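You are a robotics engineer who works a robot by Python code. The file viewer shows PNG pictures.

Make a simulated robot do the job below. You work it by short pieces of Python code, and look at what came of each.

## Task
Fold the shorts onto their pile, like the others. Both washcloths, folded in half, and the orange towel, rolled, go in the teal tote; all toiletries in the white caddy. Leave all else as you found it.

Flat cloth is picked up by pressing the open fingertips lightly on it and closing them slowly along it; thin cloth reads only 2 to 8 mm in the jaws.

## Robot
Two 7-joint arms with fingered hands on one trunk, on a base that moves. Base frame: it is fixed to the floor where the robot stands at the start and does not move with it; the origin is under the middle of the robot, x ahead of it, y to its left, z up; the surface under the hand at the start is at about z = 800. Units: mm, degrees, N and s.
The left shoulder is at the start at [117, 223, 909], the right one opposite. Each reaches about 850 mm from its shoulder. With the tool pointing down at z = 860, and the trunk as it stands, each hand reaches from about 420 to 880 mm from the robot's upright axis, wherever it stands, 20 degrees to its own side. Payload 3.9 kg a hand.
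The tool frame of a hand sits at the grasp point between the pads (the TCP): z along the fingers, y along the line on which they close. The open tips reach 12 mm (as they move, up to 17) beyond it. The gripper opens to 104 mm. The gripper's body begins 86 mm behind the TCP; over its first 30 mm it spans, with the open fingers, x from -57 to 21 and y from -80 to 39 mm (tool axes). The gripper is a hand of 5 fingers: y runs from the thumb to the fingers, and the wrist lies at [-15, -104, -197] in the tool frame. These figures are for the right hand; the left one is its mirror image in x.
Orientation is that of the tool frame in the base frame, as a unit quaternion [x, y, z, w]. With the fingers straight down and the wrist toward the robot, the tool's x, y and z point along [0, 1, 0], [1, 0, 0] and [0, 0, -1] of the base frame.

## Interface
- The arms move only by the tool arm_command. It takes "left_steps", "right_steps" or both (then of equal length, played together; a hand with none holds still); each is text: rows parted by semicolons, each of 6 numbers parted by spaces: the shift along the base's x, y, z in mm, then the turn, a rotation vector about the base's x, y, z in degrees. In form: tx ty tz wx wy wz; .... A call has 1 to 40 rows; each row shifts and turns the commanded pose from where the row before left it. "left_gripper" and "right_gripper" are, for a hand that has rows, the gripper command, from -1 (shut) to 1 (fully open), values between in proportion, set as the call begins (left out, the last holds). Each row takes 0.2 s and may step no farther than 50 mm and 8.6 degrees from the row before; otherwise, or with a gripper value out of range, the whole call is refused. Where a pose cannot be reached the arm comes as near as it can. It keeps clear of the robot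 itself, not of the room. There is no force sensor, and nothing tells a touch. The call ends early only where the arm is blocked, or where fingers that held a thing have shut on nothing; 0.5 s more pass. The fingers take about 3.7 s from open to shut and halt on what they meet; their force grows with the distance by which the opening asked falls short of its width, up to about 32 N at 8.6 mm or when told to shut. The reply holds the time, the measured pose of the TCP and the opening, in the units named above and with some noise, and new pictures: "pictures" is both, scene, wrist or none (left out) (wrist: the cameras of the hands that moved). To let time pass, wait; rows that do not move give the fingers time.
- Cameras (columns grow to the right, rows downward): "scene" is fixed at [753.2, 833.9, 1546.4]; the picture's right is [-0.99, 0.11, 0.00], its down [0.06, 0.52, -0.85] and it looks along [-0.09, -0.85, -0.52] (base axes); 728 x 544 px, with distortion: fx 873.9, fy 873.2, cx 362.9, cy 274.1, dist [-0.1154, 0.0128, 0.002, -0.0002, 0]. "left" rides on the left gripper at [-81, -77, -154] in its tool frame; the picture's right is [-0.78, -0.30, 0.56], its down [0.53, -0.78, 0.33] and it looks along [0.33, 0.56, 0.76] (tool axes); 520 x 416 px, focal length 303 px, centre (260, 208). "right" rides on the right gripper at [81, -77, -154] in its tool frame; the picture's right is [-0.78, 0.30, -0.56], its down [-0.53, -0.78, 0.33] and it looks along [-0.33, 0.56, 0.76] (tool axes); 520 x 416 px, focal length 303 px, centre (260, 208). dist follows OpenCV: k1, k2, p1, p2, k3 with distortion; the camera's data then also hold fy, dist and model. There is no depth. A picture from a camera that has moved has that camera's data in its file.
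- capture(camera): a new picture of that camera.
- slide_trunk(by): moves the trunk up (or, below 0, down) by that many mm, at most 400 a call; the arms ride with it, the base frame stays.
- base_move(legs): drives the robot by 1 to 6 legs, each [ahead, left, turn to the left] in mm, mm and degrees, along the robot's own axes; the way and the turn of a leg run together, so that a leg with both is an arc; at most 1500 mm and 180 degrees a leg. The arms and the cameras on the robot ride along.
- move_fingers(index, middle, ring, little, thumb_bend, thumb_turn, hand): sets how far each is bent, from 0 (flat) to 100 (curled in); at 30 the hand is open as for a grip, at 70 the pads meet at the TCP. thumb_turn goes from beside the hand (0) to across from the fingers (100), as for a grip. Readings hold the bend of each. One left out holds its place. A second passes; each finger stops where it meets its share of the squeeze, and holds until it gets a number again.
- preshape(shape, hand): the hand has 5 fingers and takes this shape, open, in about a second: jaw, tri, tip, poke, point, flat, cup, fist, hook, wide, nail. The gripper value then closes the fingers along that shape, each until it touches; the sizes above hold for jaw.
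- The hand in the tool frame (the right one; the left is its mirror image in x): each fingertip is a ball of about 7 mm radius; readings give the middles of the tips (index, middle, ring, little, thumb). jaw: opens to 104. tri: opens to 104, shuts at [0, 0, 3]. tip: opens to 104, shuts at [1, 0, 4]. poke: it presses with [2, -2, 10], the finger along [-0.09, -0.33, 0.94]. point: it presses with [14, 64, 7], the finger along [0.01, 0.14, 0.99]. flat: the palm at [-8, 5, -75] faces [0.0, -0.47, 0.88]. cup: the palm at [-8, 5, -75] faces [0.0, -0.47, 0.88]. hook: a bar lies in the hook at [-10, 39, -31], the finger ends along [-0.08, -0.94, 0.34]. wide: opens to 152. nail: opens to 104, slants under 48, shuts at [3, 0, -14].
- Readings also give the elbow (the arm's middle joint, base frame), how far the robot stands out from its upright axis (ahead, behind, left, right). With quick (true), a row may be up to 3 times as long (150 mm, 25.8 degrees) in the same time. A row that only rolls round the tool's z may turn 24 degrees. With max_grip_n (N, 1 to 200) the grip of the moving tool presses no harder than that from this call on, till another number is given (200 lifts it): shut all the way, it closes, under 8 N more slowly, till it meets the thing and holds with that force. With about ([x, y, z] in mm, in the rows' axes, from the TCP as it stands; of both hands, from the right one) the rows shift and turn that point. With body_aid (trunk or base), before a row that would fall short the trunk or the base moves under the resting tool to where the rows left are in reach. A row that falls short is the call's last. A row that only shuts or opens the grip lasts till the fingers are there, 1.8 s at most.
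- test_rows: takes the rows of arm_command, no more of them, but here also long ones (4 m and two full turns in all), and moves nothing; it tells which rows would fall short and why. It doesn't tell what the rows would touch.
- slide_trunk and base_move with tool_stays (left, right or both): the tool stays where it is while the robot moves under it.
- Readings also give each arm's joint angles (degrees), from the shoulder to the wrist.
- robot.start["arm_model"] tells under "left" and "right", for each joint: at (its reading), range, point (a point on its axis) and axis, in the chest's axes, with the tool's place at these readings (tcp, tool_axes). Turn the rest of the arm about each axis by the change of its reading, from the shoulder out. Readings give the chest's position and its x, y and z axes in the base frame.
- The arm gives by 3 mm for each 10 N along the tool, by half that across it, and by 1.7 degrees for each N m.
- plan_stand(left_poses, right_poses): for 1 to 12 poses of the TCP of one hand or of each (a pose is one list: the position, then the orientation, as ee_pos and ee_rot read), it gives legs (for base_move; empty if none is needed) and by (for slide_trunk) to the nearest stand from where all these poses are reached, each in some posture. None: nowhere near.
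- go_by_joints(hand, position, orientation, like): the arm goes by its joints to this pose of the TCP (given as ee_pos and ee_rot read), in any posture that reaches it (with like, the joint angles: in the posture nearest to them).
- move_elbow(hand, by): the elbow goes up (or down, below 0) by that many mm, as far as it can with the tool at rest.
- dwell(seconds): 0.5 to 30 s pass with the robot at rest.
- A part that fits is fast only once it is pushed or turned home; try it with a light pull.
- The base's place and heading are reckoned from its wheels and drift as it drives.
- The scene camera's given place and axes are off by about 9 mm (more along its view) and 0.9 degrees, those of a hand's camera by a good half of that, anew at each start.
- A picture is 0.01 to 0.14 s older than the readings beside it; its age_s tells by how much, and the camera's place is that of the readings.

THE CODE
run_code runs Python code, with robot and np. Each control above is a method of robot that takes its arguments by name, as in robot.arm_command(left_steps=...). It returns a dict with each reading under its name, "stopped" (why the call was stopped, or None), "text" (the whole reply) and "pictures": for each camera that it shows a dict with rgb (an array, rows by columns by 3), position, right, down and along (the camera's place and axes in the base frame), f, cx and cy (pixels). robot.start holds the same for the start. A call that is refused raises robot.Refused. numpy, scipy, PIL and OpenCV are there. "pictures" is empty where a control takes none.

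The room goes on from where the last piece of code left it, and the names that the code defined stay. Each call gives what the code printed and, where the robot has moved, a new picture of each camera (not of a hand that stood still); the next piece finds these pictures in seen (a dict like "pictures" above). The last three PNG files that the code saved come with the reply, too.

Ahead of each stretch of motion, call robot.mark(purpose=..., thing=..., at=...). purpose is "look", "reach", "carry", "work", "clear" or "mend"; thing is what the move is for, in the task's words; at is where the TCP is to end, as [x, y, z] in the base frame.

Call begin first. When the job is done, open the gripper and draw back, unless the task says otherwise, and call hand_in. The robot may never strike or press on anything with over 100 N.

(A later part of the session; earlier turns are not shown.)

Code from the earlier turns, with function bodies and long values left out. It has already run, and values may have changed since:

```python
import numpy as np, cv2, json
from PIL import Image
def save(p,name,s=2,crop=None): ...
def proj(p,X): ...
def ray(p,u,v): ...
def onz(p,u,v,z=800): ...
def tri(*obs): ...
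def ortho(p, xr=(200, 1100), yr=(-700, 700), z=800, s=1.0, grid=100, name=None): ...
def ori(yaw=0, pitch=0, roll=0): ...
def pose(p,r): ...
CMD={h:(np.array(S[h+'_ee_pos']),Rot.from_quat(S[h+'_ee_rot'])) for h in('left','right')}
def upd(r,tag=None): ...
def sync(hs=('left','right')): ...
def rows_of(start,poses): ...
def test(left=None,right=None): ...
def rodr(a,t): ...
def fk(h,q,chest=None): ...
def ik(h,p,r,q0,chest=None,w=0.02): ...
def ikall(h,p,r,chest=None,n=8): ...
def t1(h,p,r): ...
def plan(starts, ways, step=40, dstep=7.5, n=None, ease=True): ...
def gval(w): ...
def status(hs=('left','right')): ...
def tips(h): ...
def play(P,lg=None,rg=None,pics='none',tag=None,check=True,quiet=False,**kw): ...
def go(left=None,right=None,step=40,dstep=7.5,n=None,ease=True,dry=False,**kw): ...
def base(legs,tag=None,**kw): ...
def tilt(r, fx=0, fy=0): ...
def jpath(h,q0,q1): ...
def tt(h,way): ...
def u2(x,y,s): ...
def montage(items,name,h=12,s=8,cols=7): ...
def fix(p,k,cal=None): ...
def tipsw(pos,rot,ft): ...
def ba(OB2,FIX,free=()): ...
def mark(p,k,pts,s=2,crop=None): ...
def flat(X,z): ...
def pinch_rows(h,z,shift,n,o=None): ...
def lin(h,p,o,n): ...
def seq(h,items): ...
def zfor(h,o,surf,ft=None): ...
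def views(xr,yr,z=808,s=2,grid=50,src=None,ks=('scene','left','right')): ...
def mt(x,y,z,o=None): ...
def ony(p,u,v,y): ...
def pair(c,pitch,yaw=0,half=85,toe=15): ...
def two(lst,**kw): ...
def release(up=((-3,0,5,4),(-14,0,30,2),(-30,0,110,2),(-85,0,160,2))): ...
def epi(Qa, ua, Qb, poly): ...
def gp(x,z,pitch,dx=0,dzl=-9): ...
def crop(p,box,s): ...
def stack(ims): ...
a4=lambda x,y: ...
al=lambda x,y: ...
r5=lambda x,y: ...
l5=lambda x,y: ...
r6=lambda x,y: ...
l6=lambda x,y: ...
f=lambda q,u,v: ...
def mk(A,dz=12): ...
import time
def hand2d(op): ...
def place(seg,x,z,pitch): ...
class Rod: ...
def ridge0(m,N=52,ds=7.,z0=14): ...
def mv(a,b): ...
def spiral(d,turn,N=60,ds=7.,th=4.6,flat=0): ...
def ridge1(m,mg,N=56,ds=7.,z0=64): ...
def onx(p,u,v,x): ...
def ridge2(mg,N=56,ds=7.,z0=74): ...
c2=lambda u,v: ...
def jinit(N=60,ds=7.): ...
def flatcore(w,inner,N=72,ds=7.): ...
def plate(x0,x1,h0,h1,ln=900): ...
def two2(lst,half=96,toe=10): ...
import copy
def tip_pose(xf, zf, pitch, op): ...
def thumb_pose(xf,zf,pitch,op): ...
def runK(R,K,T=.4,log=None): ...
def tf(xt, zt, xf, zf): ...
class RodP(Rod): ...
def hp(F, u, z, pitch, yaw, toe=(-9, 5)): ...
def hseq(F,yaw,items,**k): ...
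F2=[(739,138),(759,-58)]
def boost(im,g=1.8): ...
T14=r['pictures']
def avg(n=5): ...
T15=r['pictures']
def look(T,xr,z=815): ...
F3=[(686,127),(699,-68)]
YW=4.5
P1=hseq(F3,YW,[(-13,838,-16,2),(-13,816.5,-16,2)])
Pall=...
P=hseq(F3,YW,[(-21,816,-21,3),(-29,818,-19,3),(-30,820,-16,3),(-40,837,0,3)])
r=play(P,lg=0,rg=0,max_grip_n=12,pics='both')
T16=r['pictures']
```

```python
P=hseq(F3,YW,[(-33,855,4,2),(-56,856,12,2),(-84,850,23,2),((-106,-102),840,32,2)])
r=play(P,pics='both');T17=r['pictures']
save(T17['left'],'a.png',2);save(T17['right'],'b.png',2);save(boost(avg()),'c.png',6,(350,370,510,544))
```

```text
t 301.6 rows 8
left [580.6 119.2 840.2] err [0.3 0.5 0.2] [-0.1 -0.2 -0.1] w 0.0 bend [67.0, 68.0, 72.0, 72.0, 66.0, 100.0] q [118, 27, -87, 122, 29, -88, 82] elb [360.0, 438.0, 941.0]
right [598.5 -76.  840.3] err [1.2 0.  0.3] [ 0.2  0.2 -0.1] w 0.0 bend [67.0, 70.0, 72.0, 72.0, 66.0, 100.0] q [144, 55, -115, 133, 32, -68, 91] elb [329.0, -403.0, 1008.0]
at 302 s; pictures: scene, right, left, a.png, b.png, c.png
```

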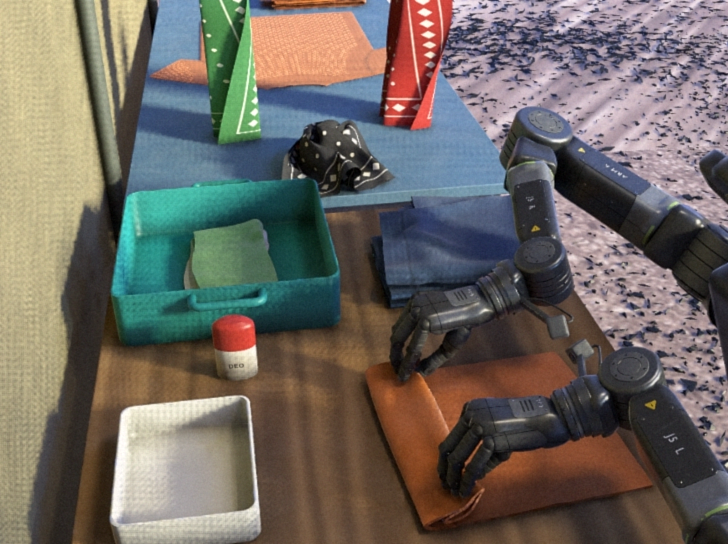

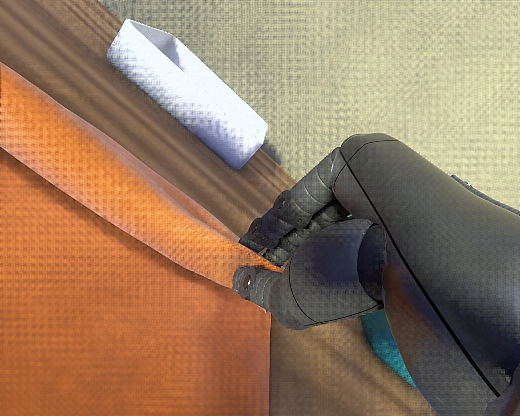

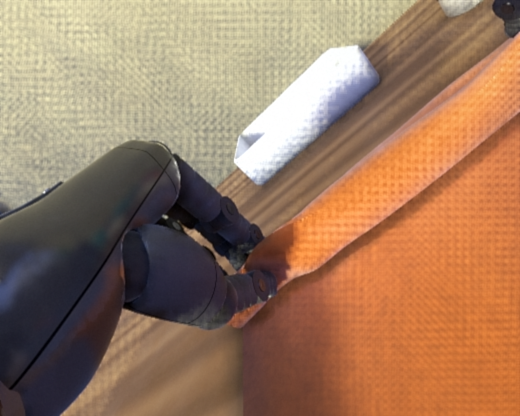

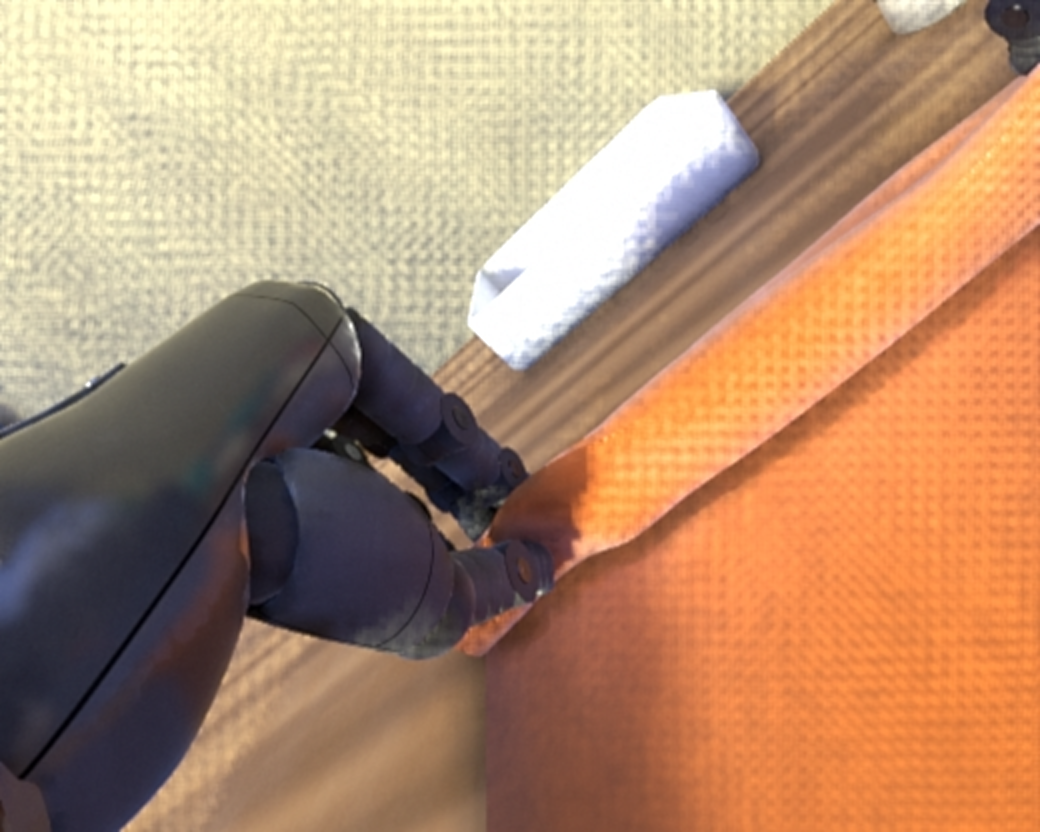

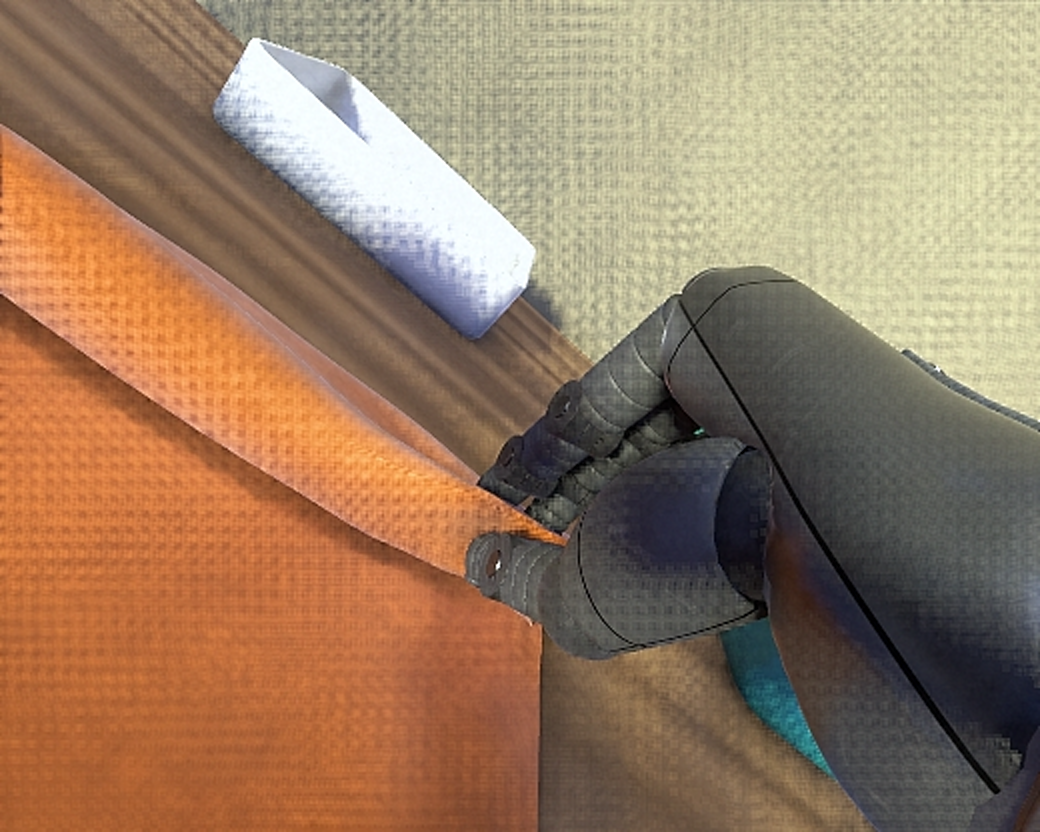

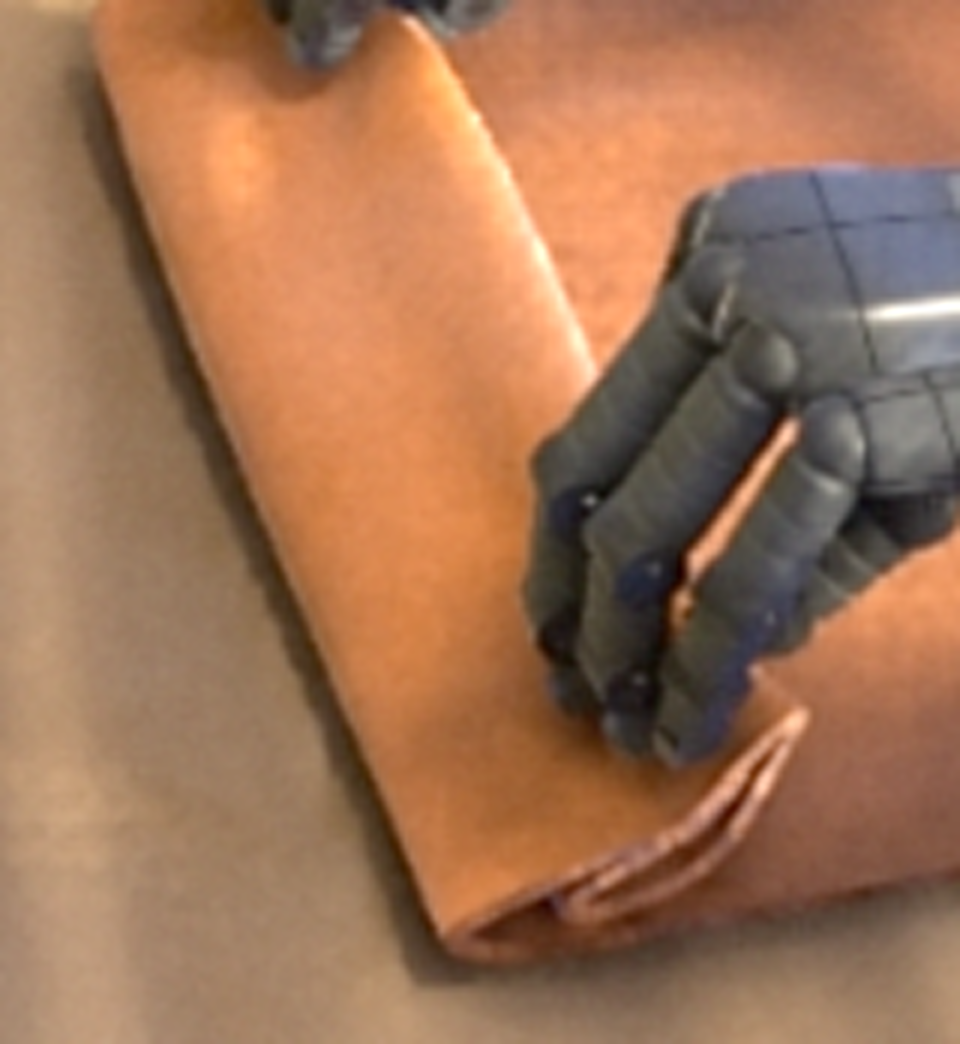

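```python
P=hseq(F3,YW,[((-96,-93),836,32,2),((-82,-80),831,31,2)])
r=play(P,pics='both');T18=r['pictures']
save(T18['left'],'a.png',2);save(T18['right'],'b.png',2);save(boost(avg()),'c.png',6,(350,370,510,544))
```

```text
t 302.9 rows 4
left [603.6 121.2 832.2] err [-0.7  0.6  1.2] [-0.3  0.  -0.1] w 0.0 bend [67.0, 68.0, 72.0, 72.0, 66.0, 100.0] q [118, 26, -88, 117, 29, -84, 80] elb [360.9, 437.0, 938.0]
right [620.1 -73.9 831.3] err [0.9 0.4 0.3] [-0.2 -0.  -0. ] w 0.0 bend [67.0, 70.0, 72.0, 72.0, 66.0, 100.0] q [143, 53, -117, 128, 32, -65, 91] elb [338.0, -395.0, 1008.0]
at 303 s; pictures: scene, right, left, a.png, b.png, c.png
```

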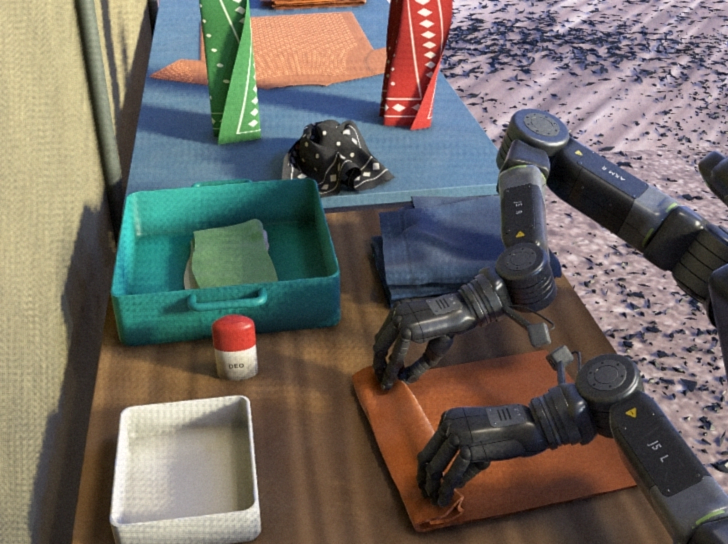

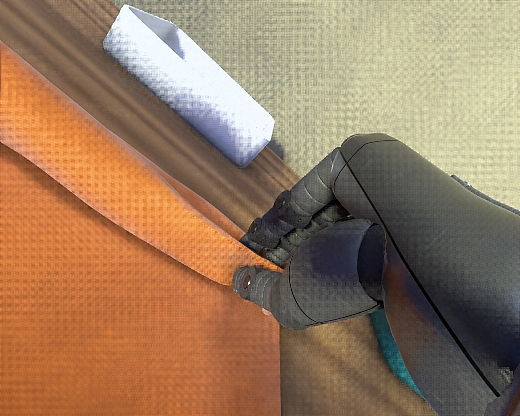

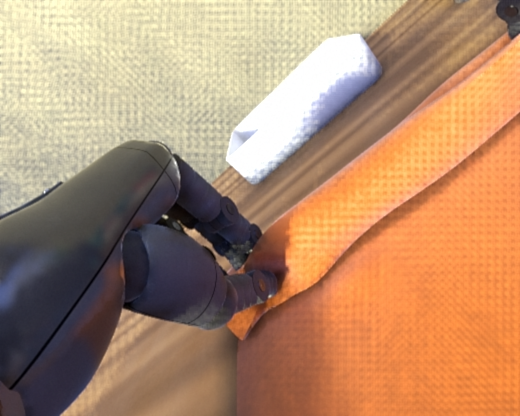

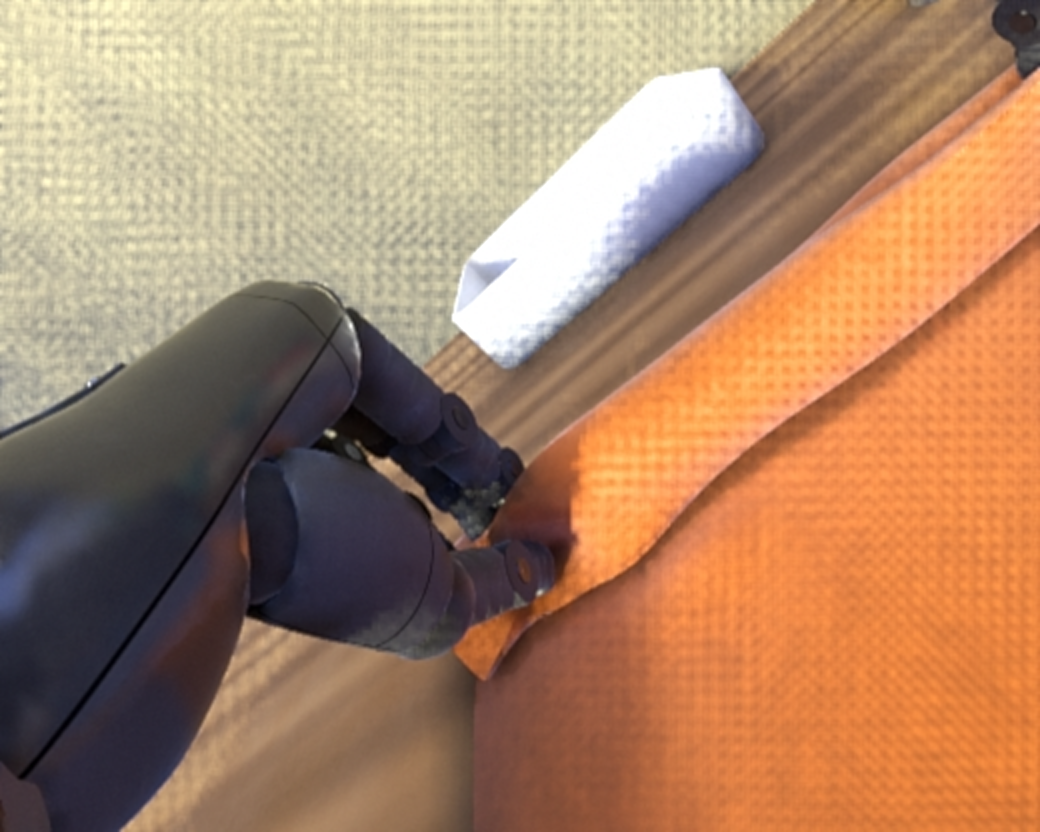

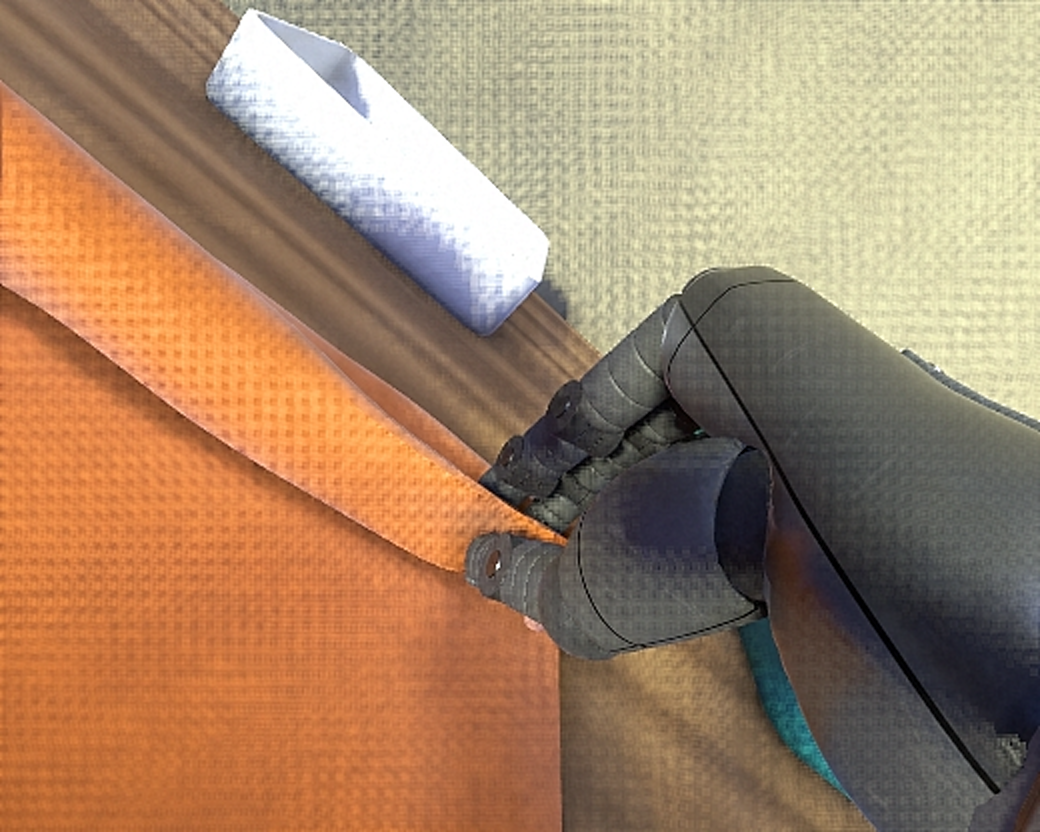

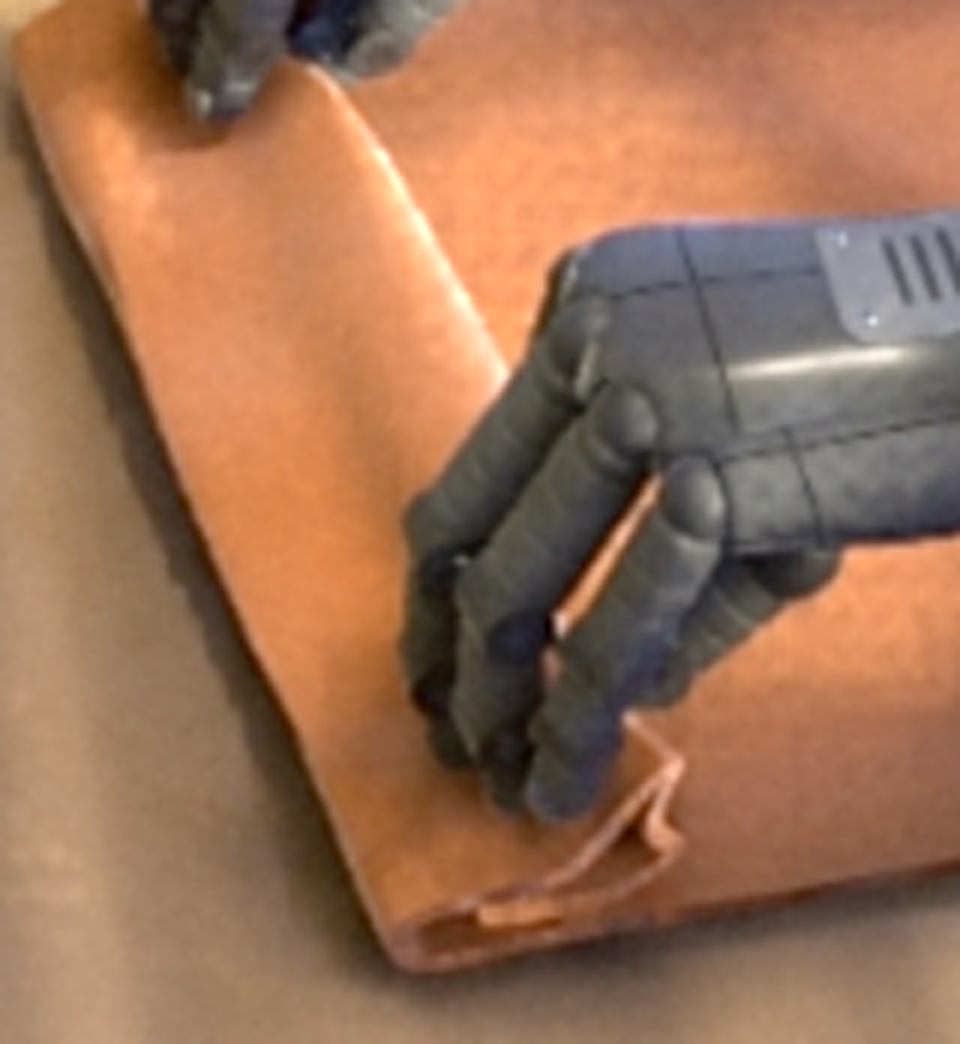

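```python
P=hseq(F3,YW,[((-90,-88),837,29,3),((-97,-95),854,22,2),((-70,-66),872,6,3),((-50,-42),872,-12,3)])
robot.mark(purpose='reach',thing='orange towel',at=[640,30,820])
r=play(P,lg=40,rg=40,pics='both');T19=r['pictures']
look(T19,(540,720));save(boost(avg()),'c.png',6,(350,370,510,544))
```

```text
t 305.6 rows 11
left [636.2 123.2 872.4] err [0.  0.1 0.4] [0.1 0.1 0.2] w 40.8 bend [55.0, 55.0, 55.0, 55.0, 54.0, 100.0] q [125, 12, -76, 68, 78, -91, 45] elb [383.0, 362.0, 984.0]
right [657.9 -71.5 872.1] err [ 0.8 -0.2  0.1] [-0.1  0.3  0.1] w 41.2 bend [54.0, 54.0, 54.0, 54.0, 54.0, 100.0] q [144, 35, -109, 79, 100, -75, 40] elb [381.0, -310.0, 1053.0]
at 306 s; pictures: scene, right, left, a.png, c.png
```

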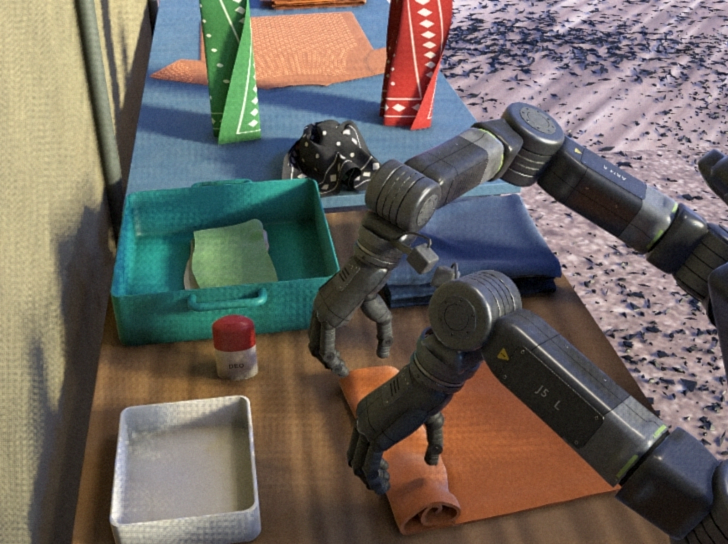

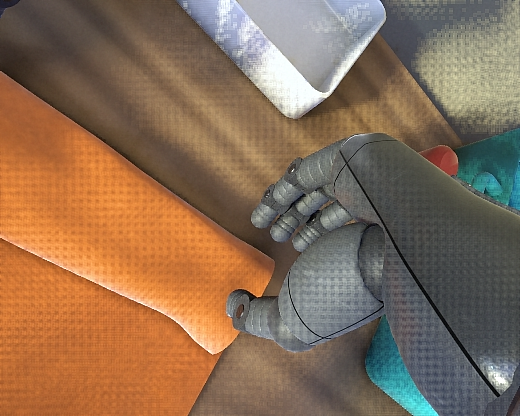

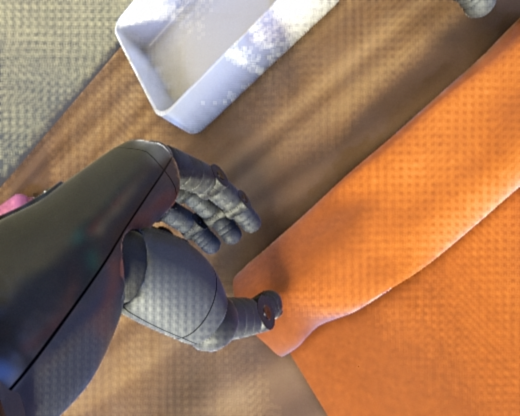

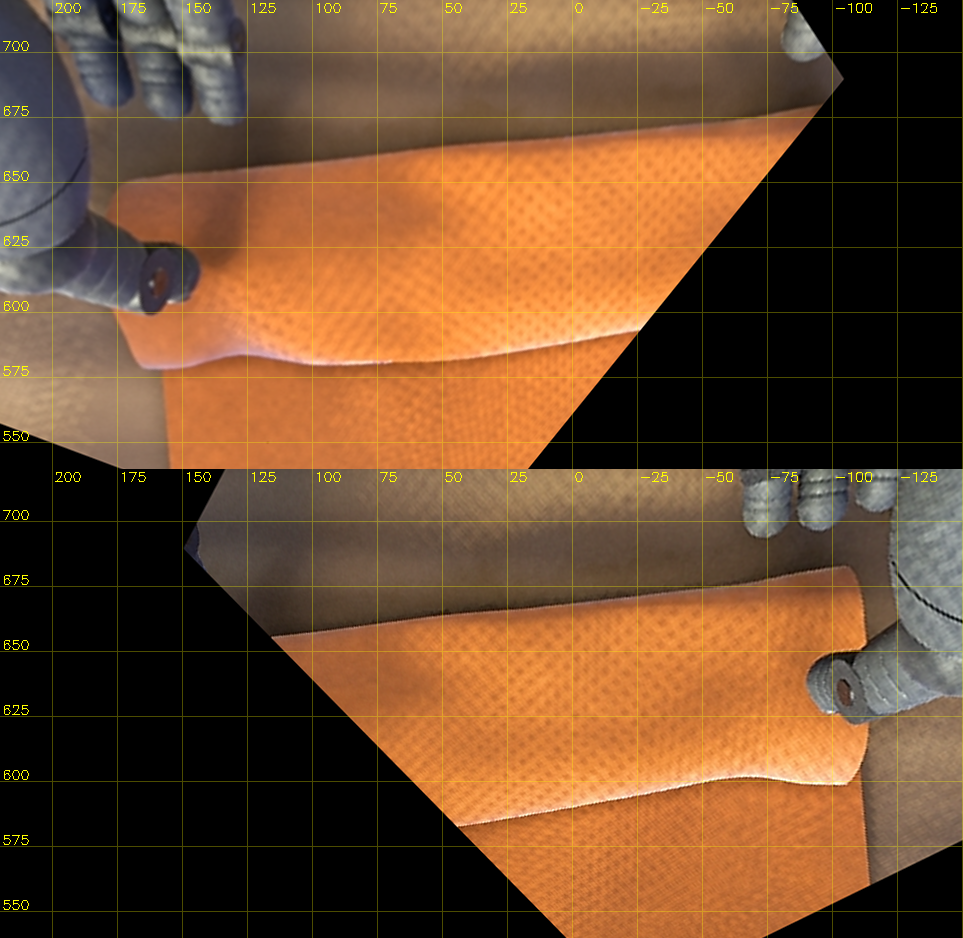

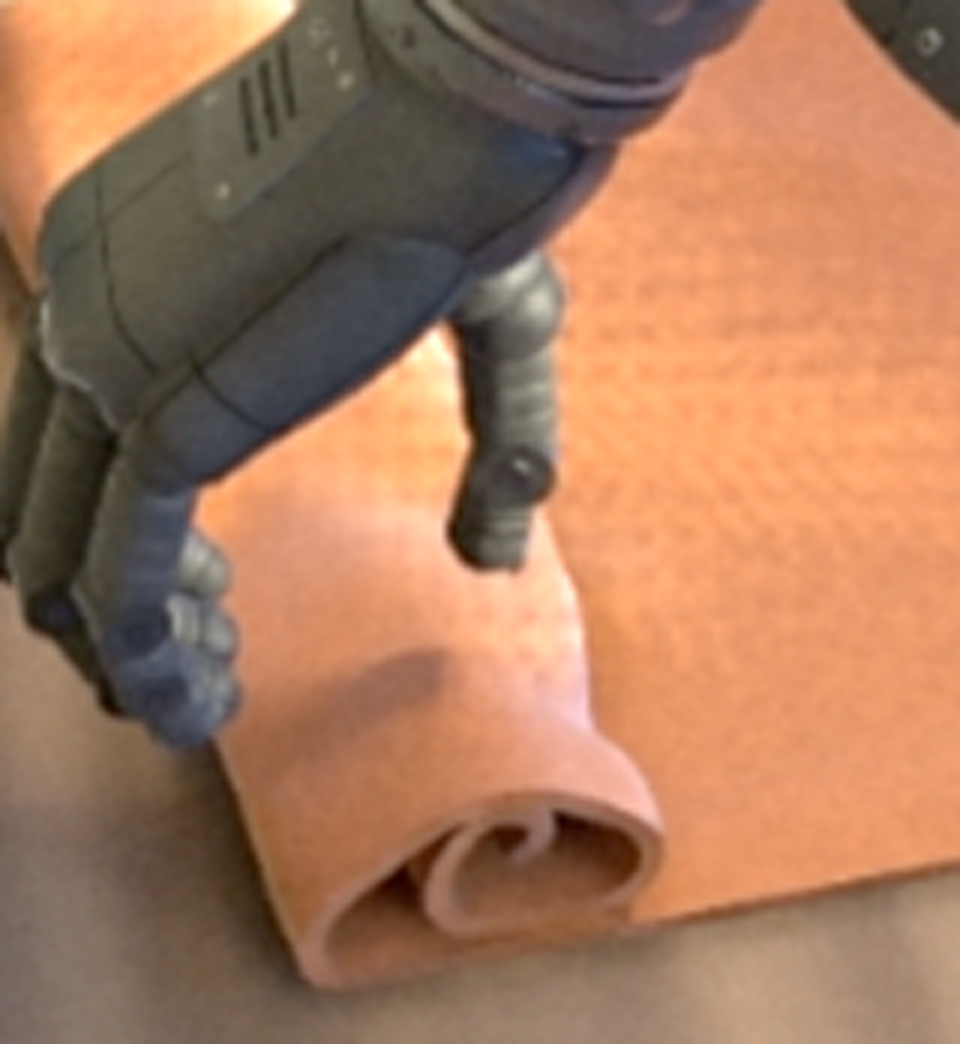

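```python
def poly(pts,N=56,ds=7.):
    pts=np.array(pts,float);c=np.r_[0,np.cumsum(np.linalg.norm(np.diff(pts,axis=0),axis=1))];u=np.arange(N)*ds
    return np.stack([np.interp(u,c,pts[:,0]),np.interp(u,c,pts[:,1])],-1)[::-1]
st=[(-62,16),(-54,22),(-40,25),(-28,23),(-22,15),(-28,7),(-45,7),(-64,7),(-72,11),(-74,17),(-66,25),(-45,30),(-25,28),(-8,20),(-1,10),(-7,2.3),(-600,2.3)]
PAR=[(13,.45),(13,.25),(16,.35)]
t0=time.time();ims=[]
R0_=RodP([poly(st) for p in PAR],[p[0] for p in PAR],.9,.3,ay=[p[1] for p in PAR]);R0_.run(.3);print(R0_.turn());R0_.log=[]
def flip(R,xt,zt,xf,zf,path,T=.3,gap=24):
    K=[tf(*v) for v in[(xt,zt,xf,zf),(xt,zt,(xf+xt+gap)/2,zf),(xt,zt,xt+gap,zf+4)]];a=K[0];c=K[-1];print(np.round(K).tolist())
    K=[(a[0],a[1]+26,a[2],a[3])]+K+[(x,z,p,c[3] if o is None else o) for x,z,p,o in path]
    runK(R,K,T,log=[0]+list(range(2,len(K)-2)));R.run(.4);print(R.turn())
for args in((-60,25,-8,16,[(-48,45,0,None),(-62,52,15,None),(-92,46,28,None),(-112,32,34,None),(-122,38,32,36),(-130,70,20,36)]),
            (-84,14,-8,16,[(-62,30,10,None),(-66,30,40,None),(-80,26,48,None),(-88,32,46,45),(-110,38,42,45),(-130,70,20,45)])):
    R=copy.deepcopy(R0_);flip(R,*args,gap=28 if args[0]>-70 else 38);R.show('a.png',xr=(-150,15),h=80,sc=1.);ims.append(np.array(Image.open('a.png')))
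Image.fromarray(np.vstack(ims)).save('a.png');print(time.time()-t0)
```

```text
[540. 540. 540.]
[[-34.0, 22.0, -11.0, 39.0], [-39.0, 23.0, -14.0, 27.0], [-45.0, 25.0, -12.0, 14.0]]
[540. 540. 541.]
[[-46.0, 17.0, 0.0, 62.0], [-56.0, 17.0, 1.0, 43.0], [-65.0, 19.0, 7.0, 24.0]]
[585. 539. 529.]
16.384055376052856
at 306 s; pictures: a.png
```

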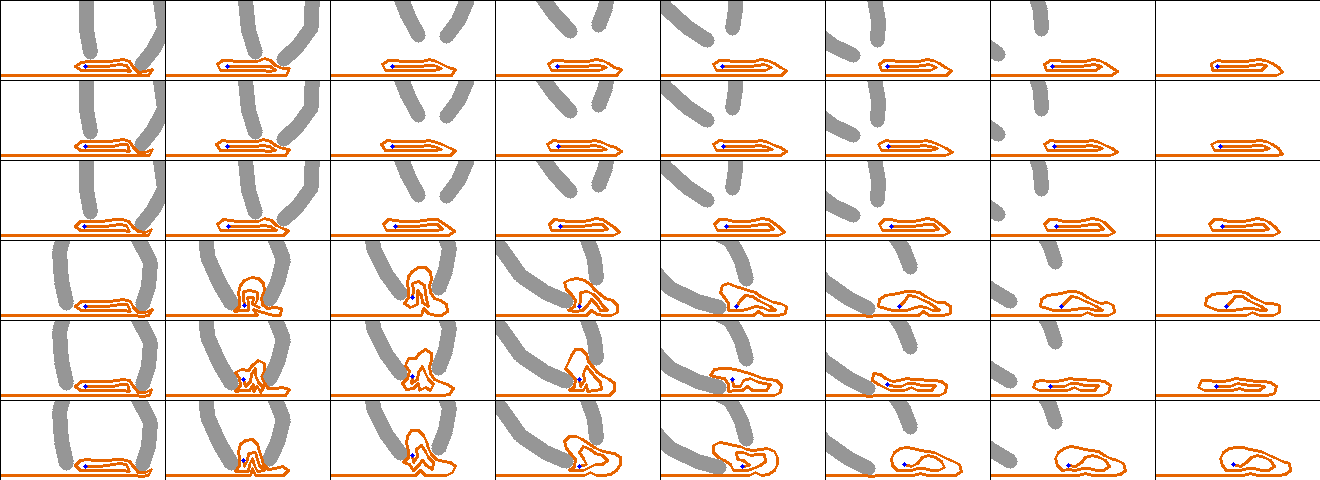

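```python
G=[(620,121),(642,-73)];YW=6.
robot.mark(purpose='mend',thing='orange towel',at=[631,24,823])
P=hseq(G,YW,[(4,846,-8,2),(0,823,-7,2)]);r=play(P);print(tips('left').round(),tips('right').round())
P=hseq(G,YW,[(-6,822,-10,3),(-11,823,-9,3),(-12,824,-7,3),(-2,842,0,2),((16,10),857,4,2)])
r=play(P,lg=0,rg=0,max_grip_n=12,pics='both');T20=r['pictures']
save(T20['left'],'a.png',2);save(T20['right'],'b.png',2);save(boost(avg()),'c.png',6,(330,360,490,544))
```

```text
t 307.1 rows 4
left [620.5 122.  823.5] err [0.5 1.  0.5] [-0.1 -0.   0.1] w 40.8 bend [55.0, 55.0, 55.0, 55.0, 54.0, 100.0] q [120, 18, -78, 84, 71, -87, 56] elb [380.0, 392.0, 954.0]
right [643.3 -72.4 823.7] err [1.3 0.6 0.7] [-0.1 -0.  -0.2] w 40.8 bend [55.0, 55.0, 54.0, 54.0, 54.0, 100.0] q [144, 40, -112, 93, 92, -66, 48] elb [372.0, -338.0, 1038.0]
[[647. 115. 817.]
 [647. 132. 816.]
 [649. 148. 820.]
 [654. 162. 830.]
 [593. 123. 824.]] [[ 668.  -61.  817.]
 [ 672.  -78.  816.]
 [ 676.  -94.  820.]
 [ 683. -108.  832.]
 [ 616.  -78.  823.]]
t 310.2 rows 13
left [635.8 123.4 856.8] err [-0.1  0.7 -0.2] [-0.1  0.3 -0.2] w 0.8 bend [70.0, 69.0, 72.0, 72.0, 63.0, 100.0] q [123, 19, -79, 88, 64, -84, 59] elb [374.0, 399.0, 969.0]
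right [653.4 -71.9 857. ] err [1.5 0.1 0. ] [-0.1  0.2 -0. ] w 0.0 bend [68.0, 71.0, 72.0, 72.0, 66.0, 100.0] q [148, 43, -113, 99, 82, -62, 55] elb [357.0, -351.0, 1047.0]
at 310 s; pictures: scene, right, left, a.png, b.png, c.png
```

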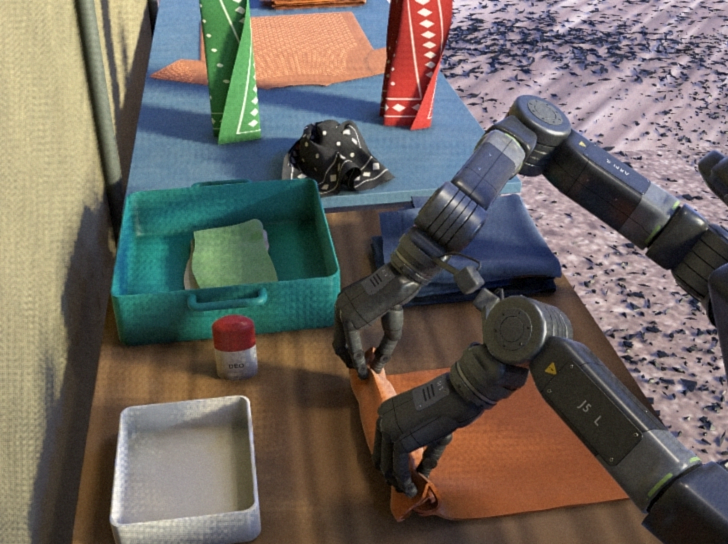

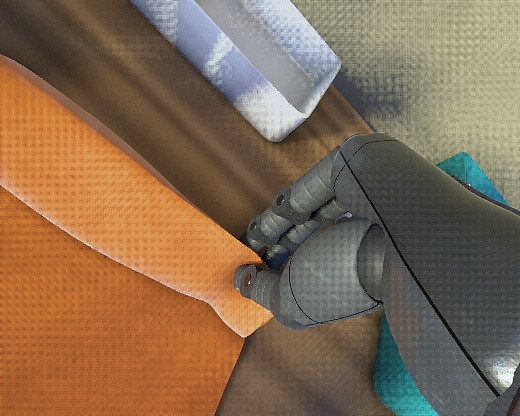

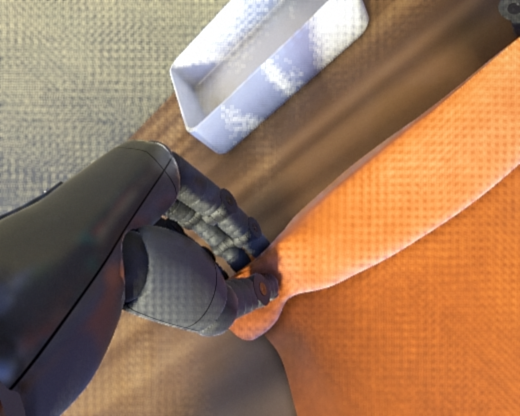

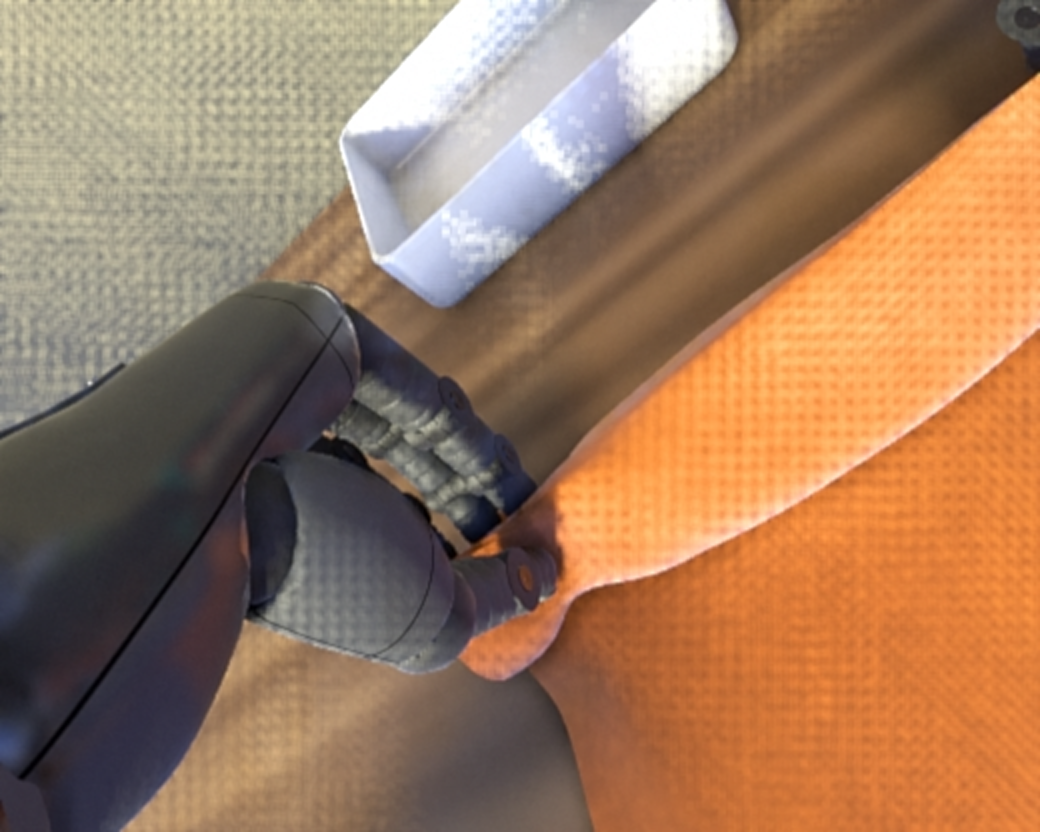

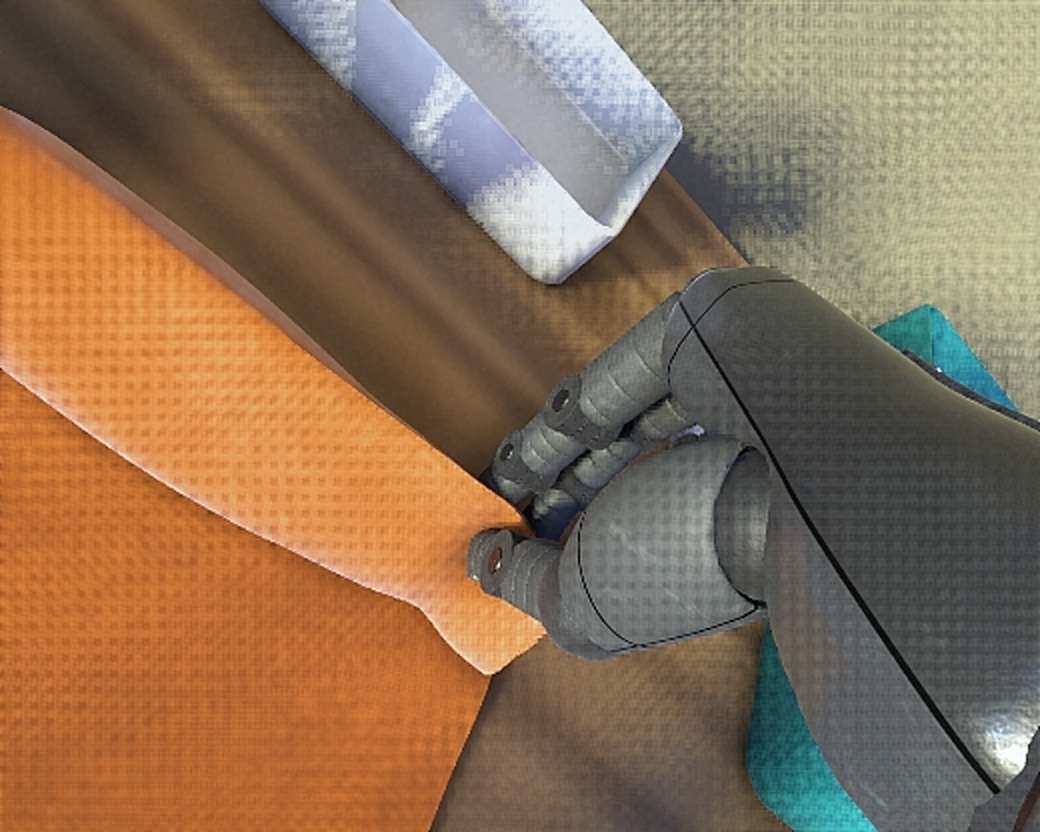

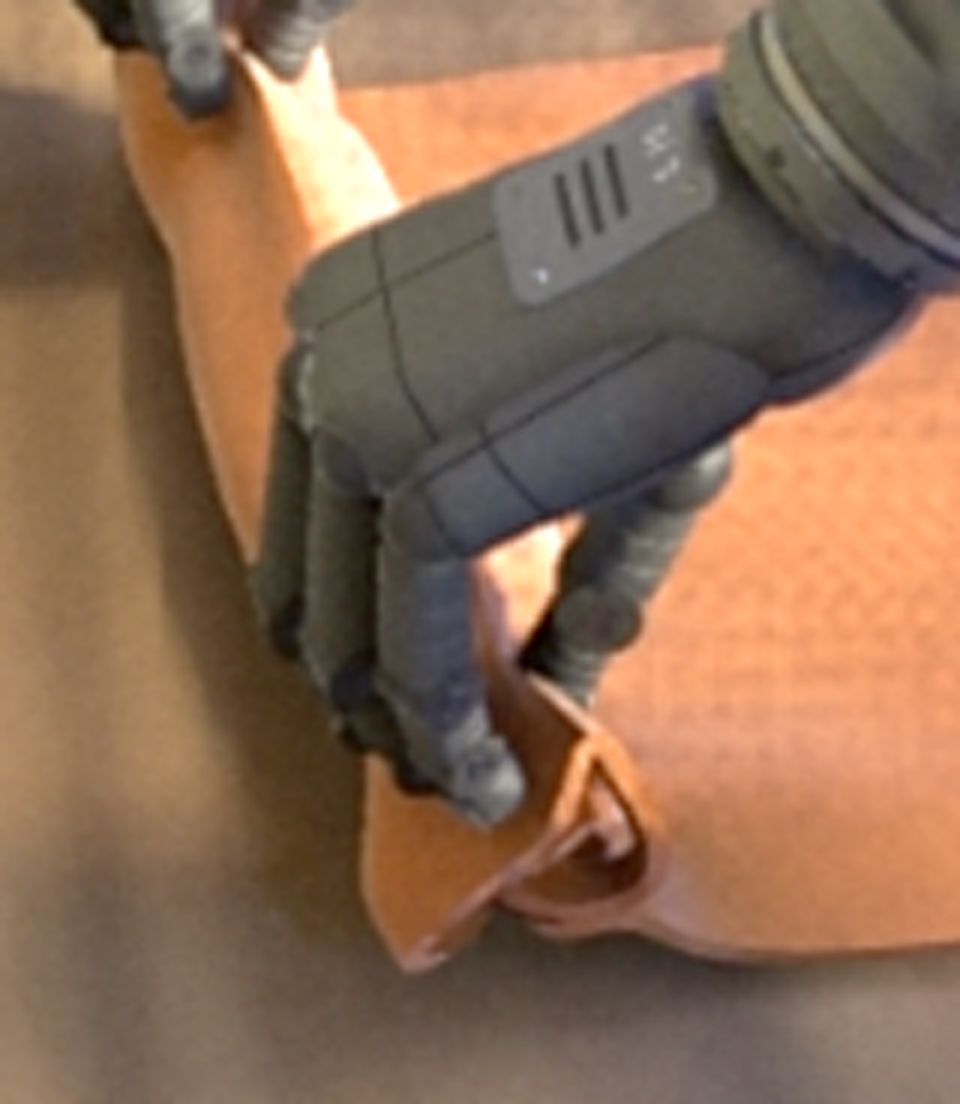

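```python
im=avg(12);save(boost(im),'a.png',13,(380,465,460,535))
S20=fix(T20['scene'],'S');L20=fix(T20['left'],'L');R20=fix(T20['right'],'R')
print([ony(S20,330+u/6,360+v/6,182).round()[[0,2]].tolist() for u,v in[(590,745),(405,965),(500,900),(560,935),(660,880),(640,920),(760,960),(900,950)]])
print('L body edge',[onz(L20,u/2,v/2,803).round() for u,v in[(592,828),(575,750),(560,705),(530,675)]])
print('R body edge',[onz(R20,u/2,v/2,803).round() for u,v in[(430,828),(460,750),(490,680)]])
print(onz(S20,556,353,802).round())
save(boost(im),'b.png',8,(325,335,415,425))
```

```text
[[614.0, 873.0], [646.0, 820.0], [629.0, 835.0], [618.0, 824.0], [599.0, 836.0], [603.0, 826.0], [580.0, 813.0], [553.0, 812.0]]
L body edge [array([557., 160., 803.]), array([579., 156., 803.]), array([594., 156., 803.]), array([608., 164., 803.])]
R body edge [array([ 582., -118.,  803.]), array([ 605., -116.,  803.]), array([ 629., -115.,  803.])]
[ 374. -117.  802.]
at 310 s; pictures: a.png, b.png
```

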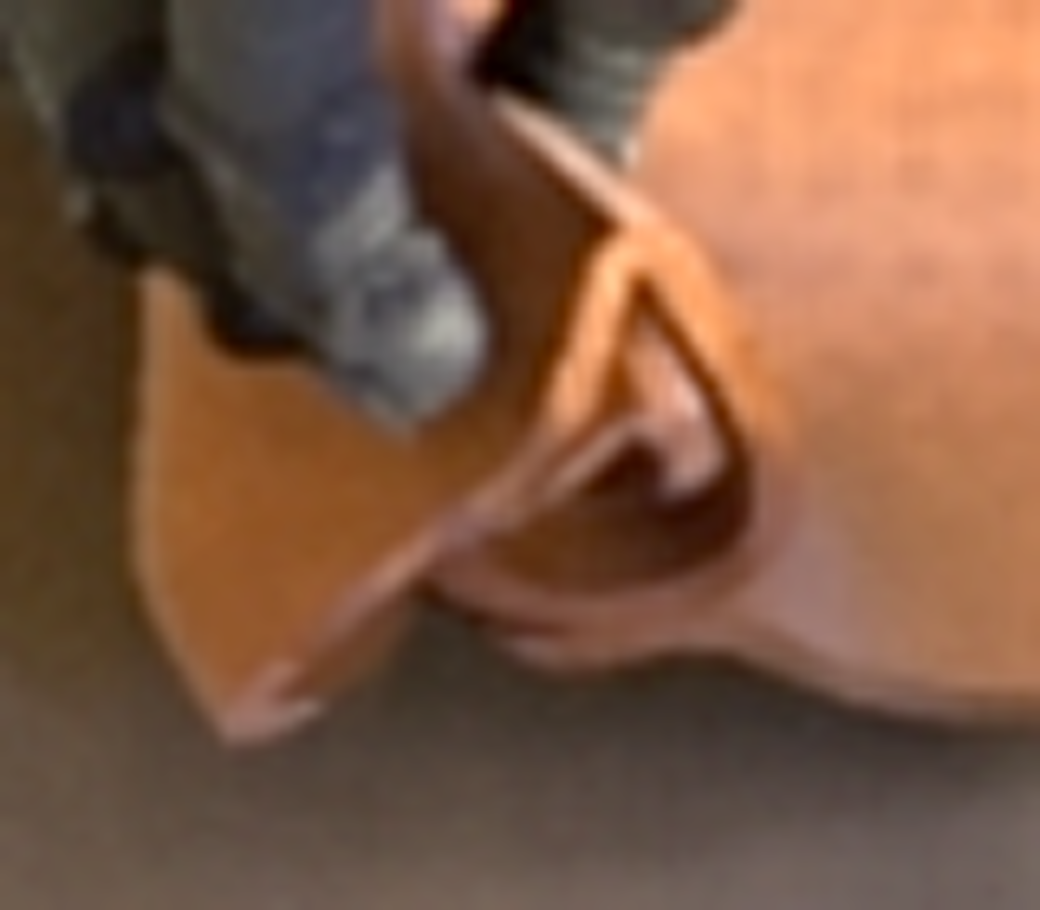

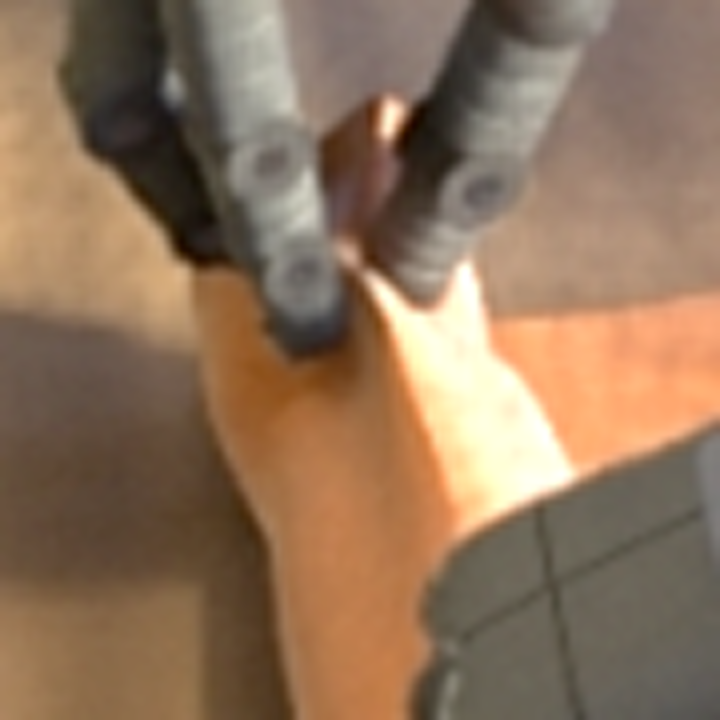

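```python
P=hseq(G,YW,[((20,17),(841,845),2,2)]);r=play(P)
p0,o0=CMD['left']
r=play({'left':seq('left',[(p0,o0,3),(p0+[0,0,7],o0,2)])},lg=24,pics='both');T21=r['pictures']
im=avg(8);save(boost(im),'a.png',10,(365,455,465,544));save(T21['left'],'b.png',2)
```

```text
t 311.3 rows 2
left [639.9 123.9 841.9] err [0.  0.8 0.9] [-0.1  0.  -0.1] w 0.0 bend [70.0, 70.0, 72.0, 72.0, 64.0, 100.0] q [121, 19, -79, 86, 64, -84, 58] elb [376.0, 397.0, 961.0]
right [659.6 -71.4 844.8] err [ 0.7 -0.2 -0.2] [-0.2  0.  -0.1] w 0.0 bend [68.0, 71.0, 72.0, 72.0, 66.0, 100.0] q [146, 42, -112, 97, 84, -62, 53] elb [364.0, -346.0, 1042.0]
t 313.3 rows 5
left [640.4 123.7 847.9] err [ 0.5  0.6 -0.1] [-0.1  0.  -0.1] w 24.8 bend [61.0, 60.0, 61.0, 61.0, 60.0, 100.0] q [122, 18, -79, 86, 65, -84, 57] elb [377.0, 395.0, 964.0]
at 313 s; pictures: scene, right, left, a.png, b.png
```

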